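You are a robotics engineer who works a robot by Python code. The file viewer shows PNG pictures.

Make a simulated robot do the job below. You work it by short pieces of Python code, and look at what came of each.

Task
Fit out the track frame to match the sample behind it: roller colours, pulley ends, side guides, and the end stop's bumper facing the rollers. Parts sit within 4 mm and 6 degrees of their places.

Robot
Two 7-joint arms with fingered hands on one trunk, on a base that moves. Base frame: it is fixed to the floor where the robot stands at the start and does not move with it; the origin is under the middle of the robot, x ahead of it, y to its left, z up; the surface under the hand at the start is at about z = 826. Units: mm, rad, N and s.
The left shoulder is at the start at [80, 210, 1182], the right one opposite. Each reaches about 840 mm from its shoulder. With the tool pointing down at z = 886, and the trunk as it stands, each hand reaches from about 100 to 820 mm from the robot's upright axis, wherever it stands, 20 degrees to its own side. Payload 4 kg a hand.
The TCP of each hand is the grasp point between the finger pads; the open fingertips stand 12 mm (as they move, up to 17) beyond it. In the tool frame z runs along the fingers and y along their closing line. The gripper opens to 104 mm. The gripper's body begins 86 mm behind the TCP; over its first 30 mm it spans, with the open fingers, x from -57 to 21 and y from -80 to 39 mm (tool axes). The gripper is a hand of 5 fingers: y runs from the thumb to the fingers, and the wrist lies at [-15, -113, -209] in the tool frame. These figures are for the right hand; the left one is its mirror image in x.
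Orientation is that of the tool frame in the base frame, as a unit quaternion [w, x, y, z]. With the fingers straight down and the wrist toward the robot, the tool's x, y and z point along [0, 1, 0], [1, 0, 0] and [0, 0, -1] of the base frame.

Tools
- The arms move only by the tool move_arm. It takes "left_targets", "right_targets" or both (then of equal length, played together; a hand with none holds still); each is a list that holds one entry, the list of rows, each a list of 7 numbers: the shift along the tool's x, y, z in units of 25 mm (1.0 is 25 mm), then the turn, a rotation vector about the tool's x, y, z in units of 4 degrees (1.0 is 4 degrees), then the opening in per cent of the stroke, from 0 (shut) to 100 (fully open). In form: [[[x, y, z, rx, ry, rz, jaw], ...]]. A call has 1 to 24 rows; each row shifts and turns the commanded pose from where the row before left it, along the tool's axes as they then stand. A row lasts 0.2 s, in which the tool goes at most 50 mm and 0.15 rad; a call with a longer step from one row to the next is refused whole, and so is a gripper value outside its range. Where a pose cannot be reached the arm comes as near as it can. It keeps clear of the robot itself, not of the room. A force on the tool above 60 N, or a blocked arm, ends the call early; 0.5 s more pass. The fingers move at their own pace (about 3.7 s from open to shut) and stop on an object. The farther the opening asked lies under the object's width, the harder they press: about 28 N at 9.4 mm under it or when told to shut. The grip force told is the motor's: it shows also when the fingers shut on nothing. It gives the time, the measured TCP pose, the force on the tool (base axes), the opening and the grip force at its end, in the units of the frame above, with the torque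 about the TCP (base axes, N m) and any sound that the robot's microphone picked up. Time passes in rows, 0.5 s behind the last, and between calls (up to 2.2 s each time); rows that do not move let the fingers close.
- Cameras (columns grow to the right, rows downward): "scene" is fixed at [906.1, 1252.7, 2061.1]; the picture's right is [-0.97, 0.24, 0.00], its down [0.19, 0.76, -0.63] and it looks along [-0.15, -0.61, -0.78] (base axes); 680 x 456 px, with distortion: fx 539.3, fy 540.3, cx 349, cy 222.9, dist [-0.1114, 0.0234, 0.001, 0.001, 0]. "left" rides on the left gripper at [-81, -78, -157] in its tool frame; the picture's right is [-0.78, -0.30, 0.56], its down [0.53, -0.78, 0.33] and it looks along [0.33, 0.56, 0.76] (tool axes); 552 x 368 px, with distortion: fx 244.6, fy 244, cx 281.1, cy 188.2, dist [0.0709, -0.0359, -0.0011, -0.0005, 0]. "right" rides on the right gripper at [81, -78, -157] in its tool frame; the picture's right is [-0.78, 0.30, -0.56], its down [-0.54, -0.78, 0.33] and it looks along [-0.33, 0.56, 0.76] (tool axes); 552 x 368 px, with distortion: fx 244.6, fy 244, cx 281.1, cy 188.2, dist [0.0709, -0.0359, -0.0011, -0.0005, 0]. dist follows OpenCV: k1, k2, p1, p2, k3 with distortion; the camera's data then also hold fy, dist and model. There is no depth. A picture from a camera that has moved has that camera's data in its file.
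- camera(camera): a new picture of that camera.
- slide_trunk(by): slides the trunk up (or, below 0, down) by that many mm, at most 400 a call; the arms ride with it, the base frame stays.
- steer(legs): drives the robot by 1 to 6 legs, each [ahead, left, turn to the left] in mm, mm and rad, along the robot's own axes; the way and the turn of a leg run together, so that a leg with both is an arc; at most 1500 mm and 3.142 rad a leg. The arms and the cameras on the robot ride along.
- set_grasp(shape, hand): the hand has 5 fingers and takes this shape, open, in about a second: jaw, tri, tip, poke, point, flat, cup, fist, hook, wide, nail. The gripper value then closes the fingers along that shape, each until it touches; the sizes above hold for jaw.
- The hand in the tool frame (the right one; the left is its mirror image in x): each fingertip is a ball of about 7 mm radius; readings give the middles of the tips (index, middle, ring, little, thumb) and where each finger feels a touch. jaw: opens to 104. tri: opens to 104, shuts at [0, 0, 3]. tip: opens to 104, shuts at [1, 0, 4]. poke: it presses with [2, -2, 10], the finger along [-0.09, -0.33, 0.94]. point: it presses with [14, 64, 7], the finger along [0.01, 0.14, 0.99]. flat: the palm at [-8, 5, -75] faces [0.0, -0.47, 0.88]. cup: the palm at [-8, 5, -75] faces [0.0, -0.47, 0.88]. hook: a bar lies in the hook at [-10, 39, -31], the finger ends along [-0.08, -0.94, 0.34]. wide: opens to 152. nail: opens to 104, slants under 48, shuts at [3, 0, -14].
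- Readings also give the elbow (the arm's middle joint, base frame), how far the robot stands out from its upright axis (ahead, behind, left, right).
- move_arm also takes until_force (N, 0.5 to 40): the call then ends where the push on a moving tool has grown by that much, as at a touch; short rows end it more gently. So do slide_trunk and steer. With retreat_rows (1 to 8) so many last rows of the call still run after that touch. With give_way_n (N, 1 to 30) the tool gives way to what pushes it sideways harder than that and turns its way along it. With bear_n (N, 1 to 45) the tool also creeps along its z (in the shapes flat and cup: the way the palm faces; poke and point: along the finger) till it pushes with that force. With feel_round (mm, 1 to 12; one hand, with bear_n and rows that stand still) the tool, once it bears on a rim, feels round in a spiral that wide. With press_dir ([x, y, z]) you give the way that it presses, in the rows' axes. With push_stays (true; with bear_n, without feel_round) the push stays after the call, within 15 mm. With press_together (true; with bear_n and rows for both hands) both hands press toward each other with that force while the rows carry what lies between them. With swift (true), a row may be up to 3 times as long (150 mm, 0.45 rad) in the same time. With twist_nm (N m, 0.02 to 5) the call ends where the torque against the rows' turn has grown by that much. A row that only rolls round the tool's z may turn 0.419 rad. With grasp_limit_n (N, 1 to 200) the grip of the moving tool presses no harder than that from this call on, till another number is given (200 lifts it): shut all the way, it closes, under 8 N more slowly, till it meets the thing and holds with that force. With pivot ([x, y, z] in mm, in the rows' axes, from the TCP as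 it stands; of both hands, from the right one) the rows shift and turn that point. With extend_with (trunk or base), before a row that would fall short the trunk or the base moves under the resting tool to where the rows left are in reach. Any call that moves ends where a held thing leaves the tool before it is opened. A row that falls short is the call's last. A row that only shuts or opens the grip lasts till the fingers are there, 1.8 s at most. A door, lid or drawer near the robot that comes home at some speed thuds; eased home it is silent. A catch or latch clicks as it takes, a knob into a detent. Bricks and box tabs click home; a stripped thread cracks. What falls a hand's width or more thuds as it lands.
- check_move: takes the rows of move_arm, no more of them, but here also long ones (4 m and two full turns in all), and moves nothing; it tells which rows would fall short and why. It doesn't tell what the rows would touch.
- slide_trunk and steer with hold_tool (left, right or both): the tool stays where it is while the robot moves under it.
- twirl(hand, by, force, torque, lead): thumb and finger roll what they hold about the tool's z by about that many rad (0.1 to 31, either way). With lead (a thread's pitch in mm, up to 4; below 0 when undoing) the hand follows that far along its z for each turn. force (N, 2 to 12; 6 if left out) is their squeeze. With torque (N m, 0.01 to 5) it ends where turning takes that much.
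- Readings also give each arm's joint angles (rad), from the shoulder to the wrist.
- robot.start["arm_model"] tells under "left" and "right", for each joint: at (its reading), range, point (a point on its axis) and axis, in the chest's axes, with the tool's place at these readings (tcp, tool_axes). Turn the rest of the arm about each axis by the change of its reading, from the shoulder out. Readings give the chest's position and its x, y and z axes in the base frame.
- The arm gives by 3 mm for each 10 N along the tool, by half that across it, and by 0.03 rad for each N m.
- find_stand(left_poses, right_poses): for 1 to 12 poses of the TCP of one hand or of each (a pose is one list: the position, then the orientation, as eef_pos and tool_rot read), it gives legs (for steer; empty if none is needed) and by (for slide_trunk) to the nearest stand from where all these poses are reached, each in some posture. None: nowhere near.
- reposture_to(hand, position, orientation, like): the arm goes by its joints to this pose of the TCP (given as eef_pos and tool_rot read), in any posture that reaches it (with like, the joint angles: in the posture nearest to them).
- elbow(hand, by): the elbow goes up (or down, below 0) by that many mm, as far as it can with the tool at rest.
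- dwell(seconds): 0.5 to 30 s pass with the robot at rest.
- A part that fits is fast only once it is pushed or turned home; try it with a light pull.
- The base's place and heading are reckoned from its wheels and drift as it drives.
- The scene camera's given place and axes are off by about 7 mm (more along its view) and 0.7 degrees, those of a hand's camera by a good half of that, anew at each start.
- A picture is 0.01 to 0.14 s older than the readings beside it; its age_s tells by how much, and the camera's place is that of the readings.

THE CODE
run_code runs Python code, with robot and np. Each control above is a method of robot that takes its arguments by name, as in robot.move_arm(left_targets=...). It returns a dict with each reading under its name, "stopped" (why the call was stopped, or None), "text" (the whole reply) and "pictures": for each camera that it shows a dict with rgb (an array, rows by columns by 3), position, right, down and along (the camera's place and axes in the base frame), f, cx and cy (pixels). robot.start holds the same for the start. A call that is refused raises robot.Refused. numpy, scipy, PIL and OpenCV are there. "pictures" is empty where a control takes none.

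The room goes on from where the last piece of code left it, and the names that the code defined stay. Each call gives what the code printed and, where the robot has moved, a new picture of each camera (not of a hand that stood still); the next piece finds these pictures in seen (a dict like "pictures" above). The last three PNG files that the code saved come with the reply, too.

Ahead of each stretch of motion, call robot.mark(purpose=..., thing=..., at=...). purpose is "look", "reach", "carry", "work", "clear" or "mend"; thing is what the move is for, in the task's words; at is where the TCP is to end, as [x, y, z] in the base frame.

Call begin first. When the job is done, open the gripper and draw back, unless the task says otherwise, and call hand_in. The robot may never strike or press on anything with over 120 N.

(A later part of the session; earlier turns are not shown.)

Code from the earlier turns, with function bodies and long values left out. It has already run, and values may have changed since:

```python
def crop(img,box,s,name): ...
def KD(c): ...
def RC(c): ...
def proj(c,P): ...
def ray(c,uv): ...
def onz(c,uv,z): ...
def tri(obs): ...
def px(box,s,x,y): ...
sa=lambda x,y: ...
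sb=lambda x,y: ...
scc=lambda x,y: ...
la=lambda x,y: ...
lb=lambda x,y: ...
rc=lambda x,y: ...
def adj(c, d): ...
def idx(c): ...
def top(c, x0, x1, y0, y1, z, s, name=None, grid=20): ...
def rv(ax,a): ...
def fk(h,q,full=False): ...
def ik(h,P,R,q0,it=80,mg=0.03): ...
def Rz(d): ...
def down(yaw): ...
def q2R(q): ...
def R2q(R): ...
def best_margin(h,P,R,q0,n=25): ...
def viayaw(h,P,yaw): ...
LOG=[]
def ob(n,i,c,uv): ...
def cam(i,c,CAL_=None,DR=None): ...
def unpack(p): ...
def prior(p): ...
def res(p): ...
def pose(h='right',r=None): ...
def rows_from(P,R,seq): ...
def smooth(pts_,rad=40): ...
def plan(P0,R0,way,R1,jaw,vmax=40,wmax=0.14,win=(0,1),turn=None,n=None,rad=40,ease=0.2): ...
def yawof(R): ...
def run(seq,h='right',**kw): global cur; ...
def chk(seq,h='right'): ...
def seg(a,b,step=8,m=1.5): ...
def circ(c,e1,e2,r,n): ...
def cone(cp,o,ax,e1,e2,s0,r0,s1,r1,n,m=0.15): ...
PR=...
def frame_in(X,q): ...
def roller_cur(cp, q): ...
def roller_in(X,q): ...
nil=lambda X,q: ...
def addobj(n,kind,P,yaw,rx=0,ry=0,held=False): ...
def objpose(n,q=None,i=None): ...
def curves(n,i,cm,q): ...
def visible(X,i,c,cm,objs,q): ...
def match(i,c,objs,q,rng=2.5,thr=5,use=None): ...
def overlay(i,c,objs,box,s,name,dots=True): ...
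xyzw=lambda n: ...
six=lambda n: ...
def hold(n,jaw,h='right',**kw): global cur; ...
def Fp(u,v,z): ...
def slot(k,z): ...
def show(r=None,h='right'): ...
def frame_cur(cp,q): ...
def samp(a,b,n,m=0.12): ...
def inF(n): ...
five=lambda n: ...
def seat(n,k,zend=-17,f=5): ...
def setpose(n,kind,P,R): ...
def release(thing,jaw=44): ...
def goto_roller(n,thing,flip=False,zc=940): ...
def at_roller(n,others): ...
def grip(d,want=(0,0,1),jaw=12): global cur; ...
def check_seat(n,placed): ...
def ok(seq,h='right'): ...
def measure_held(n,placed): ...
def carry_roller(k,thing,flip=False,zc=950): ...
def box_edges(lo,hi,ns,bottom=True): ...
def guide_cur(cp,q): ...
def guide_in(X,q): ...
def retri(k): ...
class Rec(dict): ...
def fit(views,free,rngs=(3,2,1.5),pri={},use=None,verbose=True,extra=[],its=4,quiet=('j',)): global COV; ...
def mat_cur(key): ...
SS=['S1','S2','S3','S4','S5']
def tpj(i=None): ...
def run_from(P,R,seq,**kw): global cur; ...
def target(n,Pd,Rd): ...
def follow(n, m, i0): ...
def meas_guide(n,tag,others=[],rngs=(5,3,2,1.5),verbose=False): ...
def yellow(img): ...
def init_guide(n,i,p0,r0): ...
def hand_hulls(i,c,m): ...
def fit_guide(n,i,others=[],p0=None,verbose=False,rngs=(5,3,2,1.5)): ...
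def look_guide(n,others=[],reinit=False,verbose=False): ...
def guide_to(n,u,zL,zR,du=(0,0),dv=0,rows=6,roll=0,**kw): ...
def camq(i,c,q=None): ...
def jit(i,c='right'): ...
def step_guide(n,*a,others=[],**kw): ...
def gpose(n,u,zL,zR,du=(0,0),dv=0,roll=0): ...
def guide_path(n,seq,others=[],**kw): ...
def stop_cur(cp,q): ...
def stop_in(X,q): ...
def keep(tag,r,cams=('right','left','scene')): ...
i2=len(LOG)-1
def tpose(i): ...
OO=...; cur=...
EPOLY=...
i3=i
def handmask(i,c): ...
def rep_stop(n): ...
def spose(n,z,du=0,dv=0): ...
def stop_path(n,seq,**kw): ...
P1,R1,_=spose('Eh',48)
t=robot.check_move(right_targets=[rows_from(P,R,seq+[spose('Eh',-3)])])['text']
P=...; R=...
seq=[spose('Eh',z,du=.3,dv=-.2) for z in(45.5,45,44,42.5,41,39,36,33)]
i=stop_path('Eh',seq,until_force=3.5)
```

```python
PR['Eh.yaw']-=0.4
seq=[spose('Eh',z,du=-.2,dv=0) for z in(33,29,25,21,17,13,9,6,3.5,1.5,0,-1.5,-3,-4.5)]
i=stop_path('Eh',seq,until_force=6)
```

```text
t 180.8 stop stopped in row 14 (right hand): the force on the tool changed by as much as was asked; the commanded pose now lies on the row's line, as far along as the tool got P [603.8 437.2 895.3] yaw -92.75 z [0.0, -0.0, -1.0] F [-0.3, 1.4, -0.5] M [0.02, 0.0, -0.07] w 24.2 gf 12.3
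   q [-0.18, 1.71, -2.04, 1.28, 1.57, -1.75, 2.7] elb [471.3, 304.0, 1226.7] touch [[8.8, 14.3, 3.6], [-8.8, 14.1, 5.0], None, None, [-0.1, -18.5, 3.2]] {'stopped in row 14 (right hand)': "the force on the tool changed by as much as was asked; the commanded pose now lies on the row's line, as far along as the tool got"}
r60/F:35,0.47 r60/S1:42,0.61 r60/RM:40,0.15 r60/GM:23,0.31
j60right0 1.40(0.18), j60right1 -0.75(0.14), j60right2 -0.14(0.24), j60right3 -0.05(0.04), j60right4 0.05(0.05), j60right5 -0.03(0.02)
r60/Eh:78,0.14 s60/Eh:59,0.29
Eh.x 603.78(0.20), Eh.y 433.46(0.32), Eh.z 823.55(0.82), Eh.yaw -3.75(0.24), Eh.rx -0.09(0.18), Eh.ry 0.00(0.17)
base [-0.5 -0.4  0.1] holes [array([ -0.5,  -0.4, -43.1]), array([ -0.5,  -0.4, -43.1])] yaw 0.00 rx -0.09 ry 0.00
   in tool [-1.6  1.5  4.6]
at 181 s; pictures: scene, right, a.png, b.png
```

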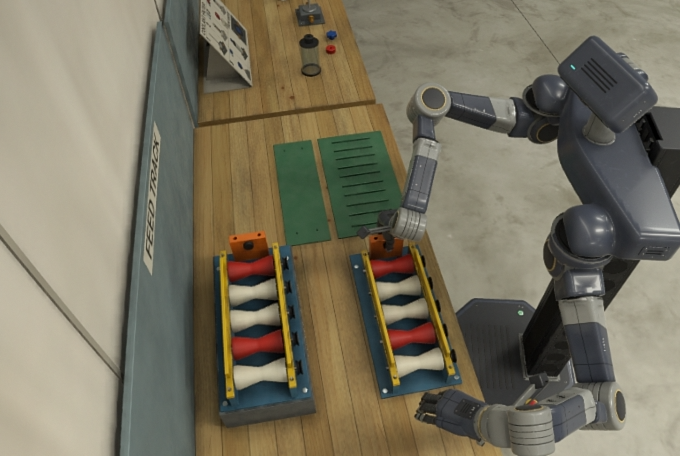

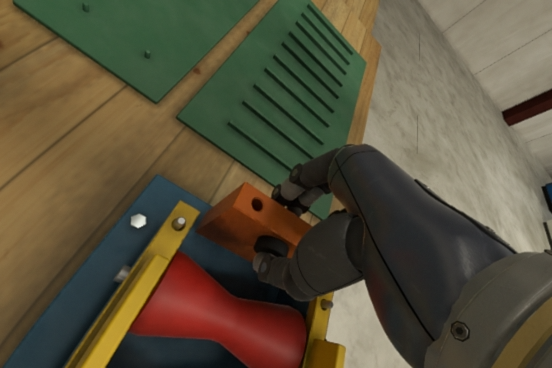

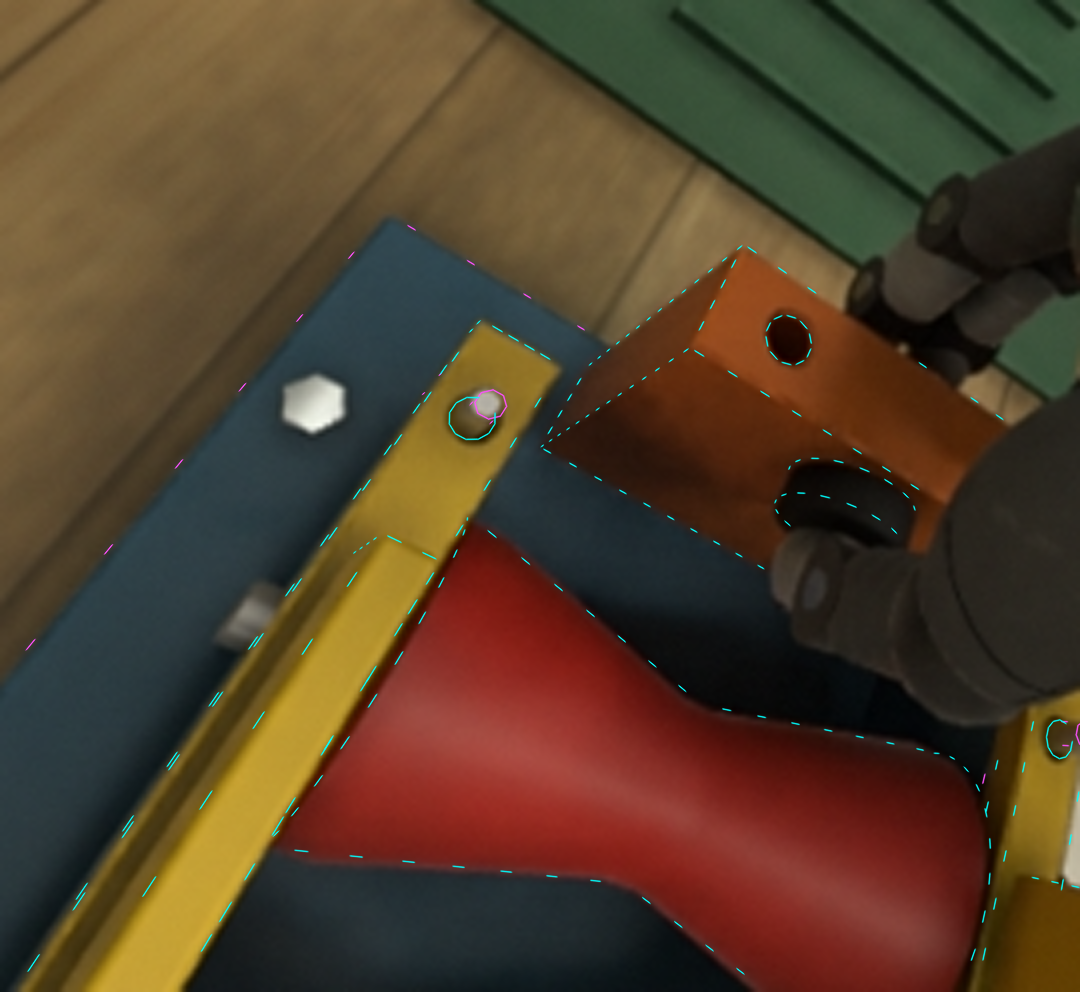

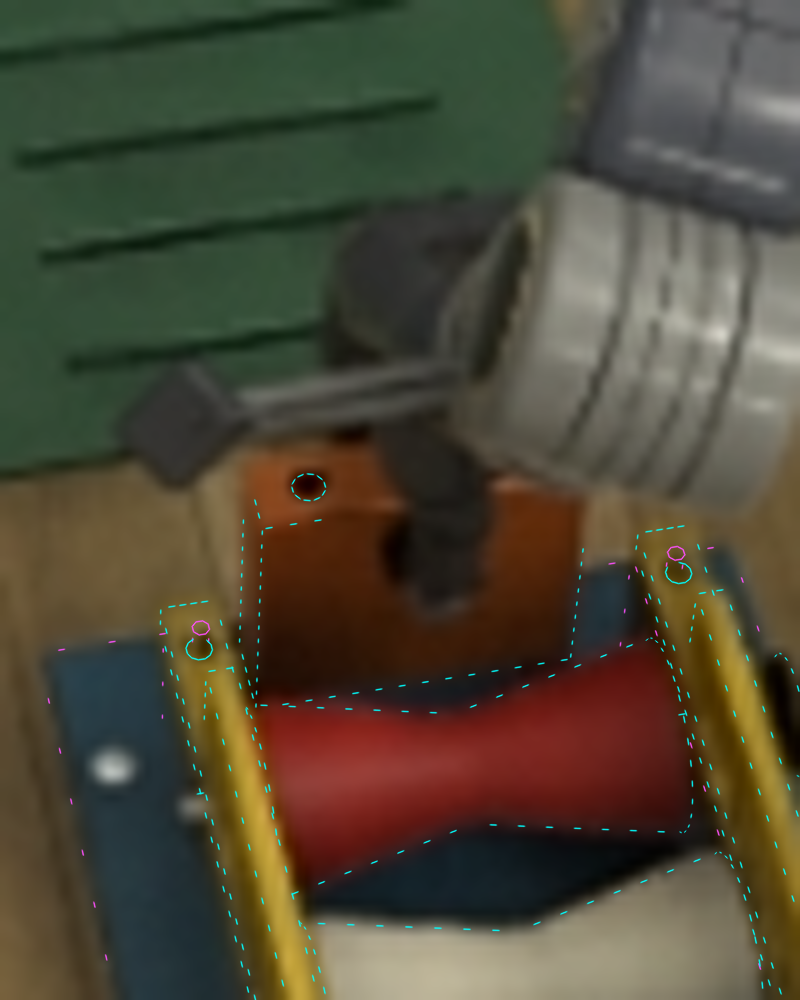

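```python
P,R=pose();robot.mark(purpose='clear',thing='end stop',at=[560,300,1000])
hold(1,46)
P,R=pose();way=[P+[0,0,65],(560,300,1000)];L=smooth([P]+way,25)[1]
seq=plan(P,R,way,R,lambda u:46 if u*L<55 else 100,vmax=28,rad=25)
if ok(seq):run(seq)
keep('end',cur);i=len(LOG)-1;o=OO+['Eh']
V=[(i,'right',o+['RM','GM']),(i,'left',o),(i,'scene',o),(i3,'right',OO+['RM','GM']),(i2,'left',OO),(i3,'left',OO)]
fit(V,sum([five(n) for n in SS],[])+six('Gf')+six('Gn')+six('Eh')+jit(i)+jit(i,'left'),rngs=(3,2,1.5),verbose=False,pri={k:(0,1.5) for k in jit(i)[:3]})
nom={**{'S%d'%k:(0,(k-3)*70,-15) for k in range(1,6)},'Gf':(65,0,0),'Gn':(-65,0,0),'Eh':(0,PR['spv'],-PR['ph'])}
for n,v in nom.items():print(n,'off',inF(n)[0]-v,'yaw %.1f rx %.1f ry %.1f'%(PR[n+'.yaw']-PR['F.yaw'],PR[n+'.rx'],PR[n+'.ry']))
crop(LOG[i]['pics']['scene']['rgb'],(200,215,480,435),4.5,'a.png')
```

```text
t 182.3 stop None P [603.6 436.6 894.5] yaw -92.64 z [-0.0, -0.002, -1.0] F [-0.21, 0.62, 0.14] M [-0.03, -0.02, -0.02] w 48.1 gf 0.1
   q [-0.17, 1.71, -2.04, 1.28, 1.56, -1.75, 2.7] elb [469.5, 302.4, 1226.0] touch None {}
t 184.8 stop None P [ 561.4  299.1 1001.8] yaw -92.41 z [0.002, -0.002, -1.0] F [0.1, 0.3, -0.3] M [0.0, -0.02, -0.01] w 100.1 gf 0.1
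   q [0.36, 1.92, -1.78, 1.67, 1.54, -1.87, 2.51] elb [385.0, 172.5, 1284.3] touch None {}
S1 off [ 0.8 -0.1 -0.3] yaw -0.8 rx 0.0 ry 1.1
S2 off [-0.3 -0.6 -0.5] yaw 0.3 rx 0.0 ry -0.6
S3 off [-0.6 -0.7 -0.3] yaw 0.1 rx 0.0 ry -0.2
S4 off [ 1.8 -1.3 -0.9] yaw 1.6 rx 0.0 ry -3.0
S5 off [-0.2 -0.4  0.6] yaw -0.4 rx 0.0 ry 0.6
Gf off [0.3 0.6 1.4] yaw -0.1 rx 0.1 ry 0.1
Gn off [-0.8  0.9  2. ] yaw -0.0 rx -0.0 ry -0.2
Eh off [-0.2  0.6  0.7] yaw 0.2 rx 0.7 ry -0.2
at 185 s; pictures: scene, right, a.png
```

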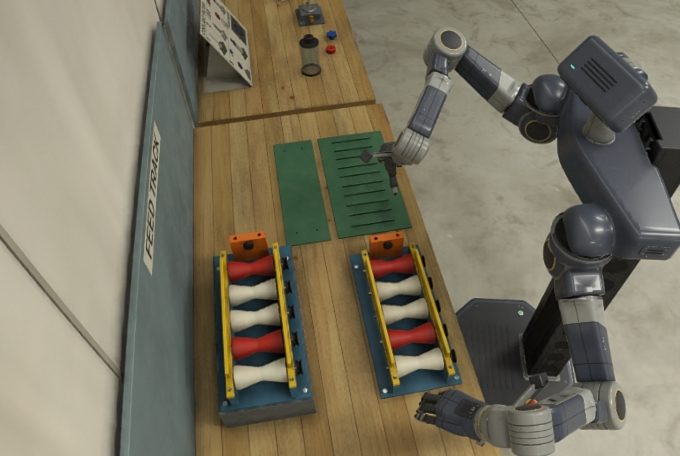

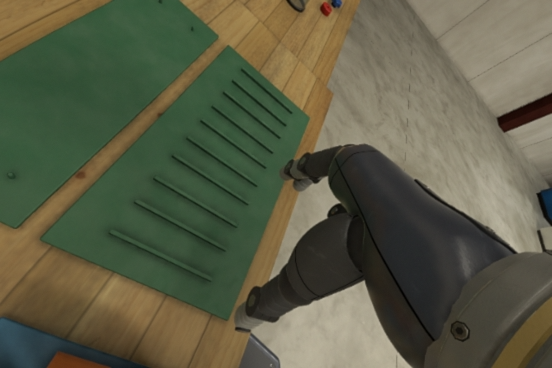

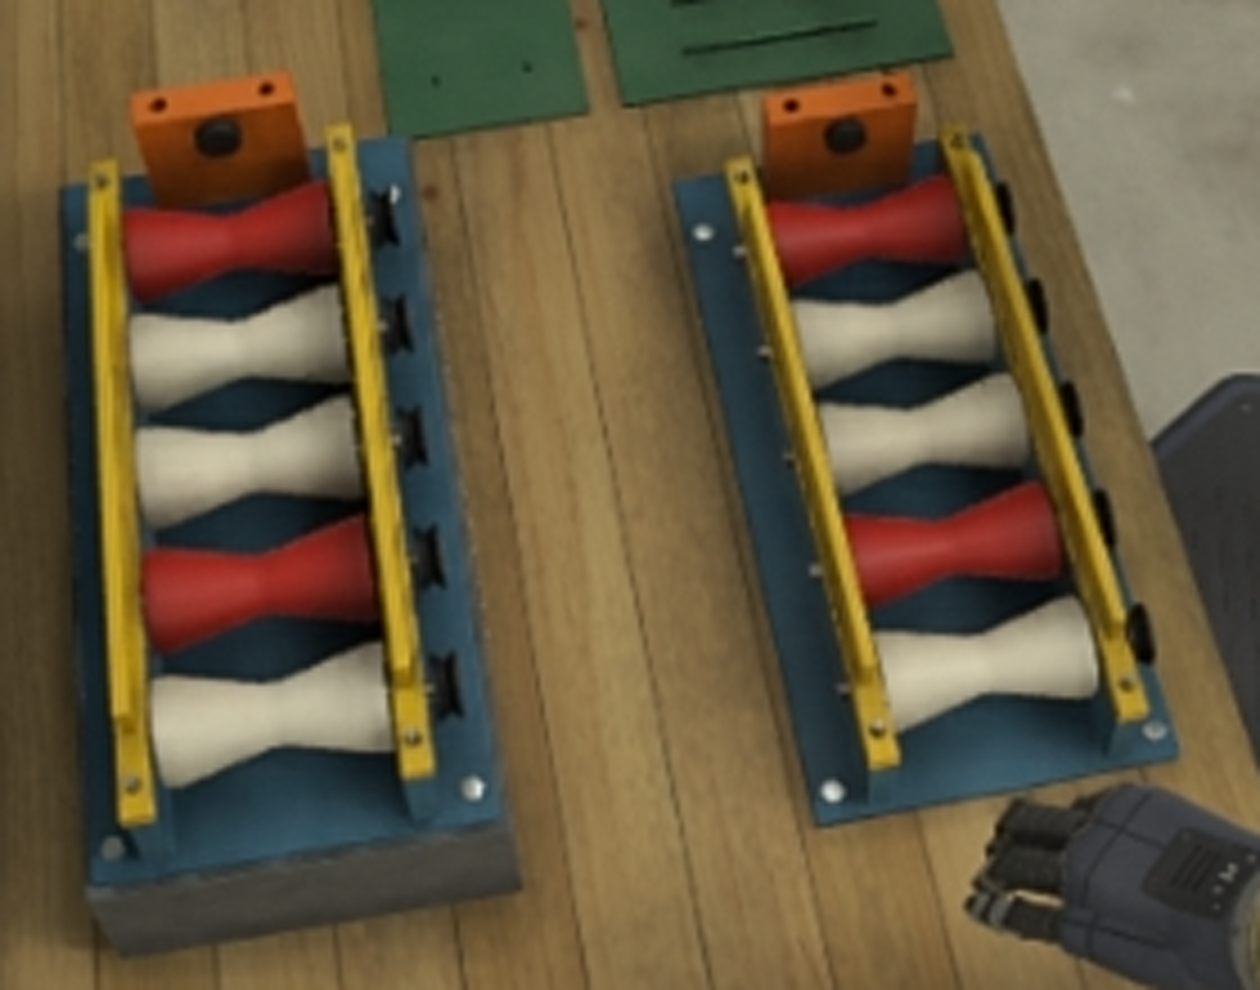

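```python
for views in([(51,c,OO) for c in('right','left','scene')],[(i,'left',o),(i,'scene',o)]):
    addobj('S4','roller',Fp(.7,69.5,-15),PR['F.yaw'])
    fit(views,five('S4'),use=['S4'],rngs=(1.25,1.25));print(inF('S4')[0])
addobj('S4','roller',Fp(.7,69.5,-15),PR['F.yaw'])
overlay(i,'left',o,(310,0,490,180),6,'a.png')
# sample: guide height relative to its own frame
pe=objpose('ES')[0];RF=objpose('F')[1];addobj('FS','frame',pe+RF@np.array([0,205.4,52.5]),PR['F.yaw']);fs=objpose('FS')[0]
so=['FS','ES','GSn','GSf']
addobj('GSn','guide',fs+RF@np.array([-65,0,1]),PR['F.yaw']);addobj('GSf','guide',fs+RF@np.array([65,0,1]),PR['F.yaw'])
for k in range(5):addobj('RS%d'%k,'roller',fs+RF@np.array([0,(k-2)*70,-15]),PR['F.yaw']);so.append('RS%d'%k)
fit([(0,'scene',so),(0,'left',so),(1,'right',so),(2,'right',so),(22,'right',so),(i2,'left',so)],sum([xyzw(n) for n in so],[]),rngs=(2,1.5,1.5),verbose=False)
p0,r0=objpose('FS')
for n in so[1:]:print(n,r0.T@(objpose(n)[0]-p0))
```

```text
r51/S4:56,0.26 l51/S4:56,0.18 s51/S4:63,0.23
S4.x 622.95(0.14), S4.y 708.05(0.11), S4.z 861.06(0.22), S4.yaw -3.69(0.11), S4.ry 0.14(0.20)
[  0.6  69.4 -14.9]
l61/S4:68,0.38 s61/S4:63,0.25
S4.x 623.26(0.17), S4.y 707.56(0.36), S4.z 860.67(0.47), S4.yaw -3.44(0.33), S4.ry -0.98(0.42)
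[  1.   68.9 -15.3]
ES [   0.4 -204.7  -51.3]
GSn [-66.    0.1   1.1]
GSf [65.8  0.4  1.6]
RS0 [   0.2 -140.   -15. ]
RS1 [ -0.  -69.9 -15. ]
RS2 [ -0.1   0.1 -14.9]
RS3 [  0.1  70.1 -15. ]
RS4 [ -0.1 140.2 -14.7]
at 185 s; pictures: a.png
```

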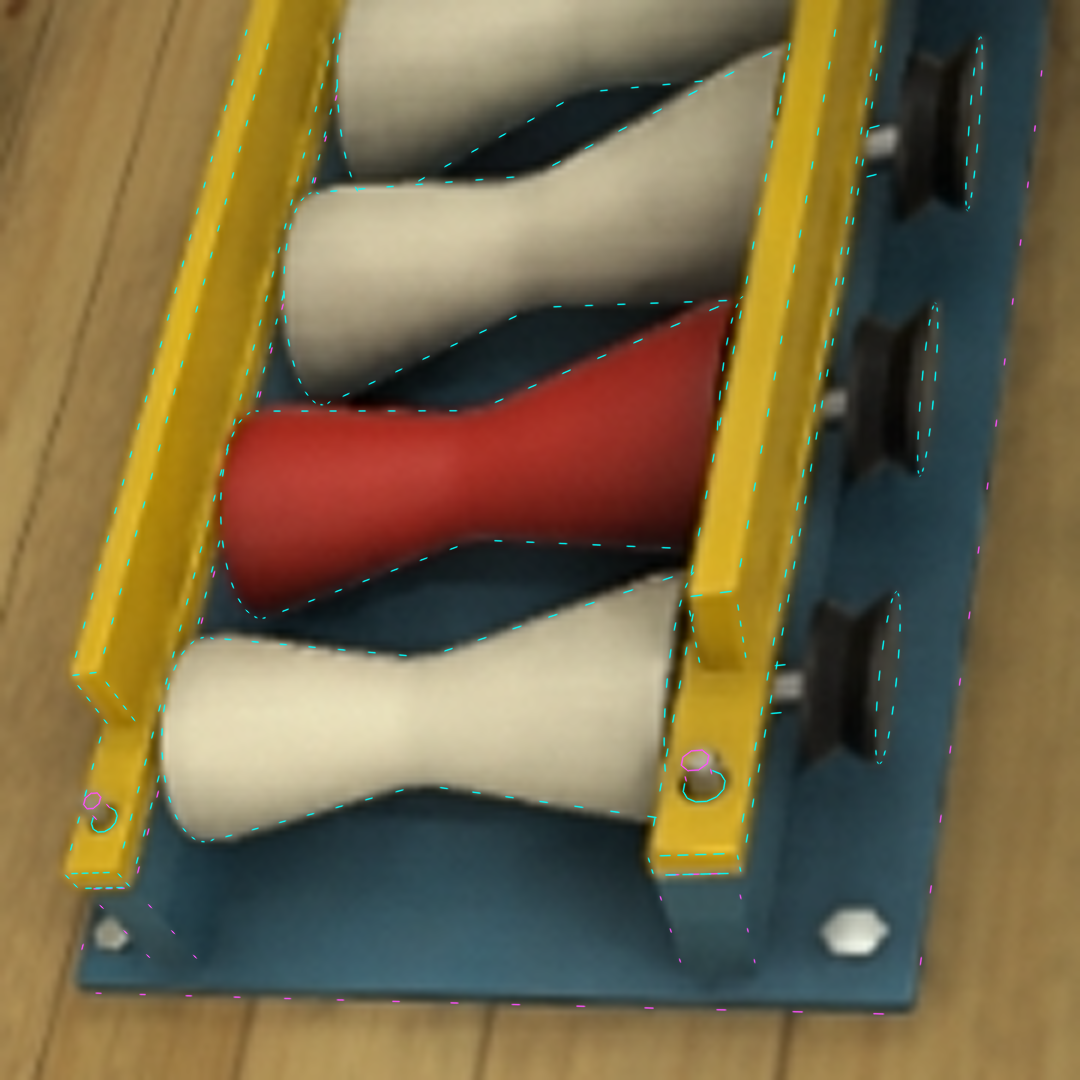

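Request:
hand_in()

```text
Handed in.
```

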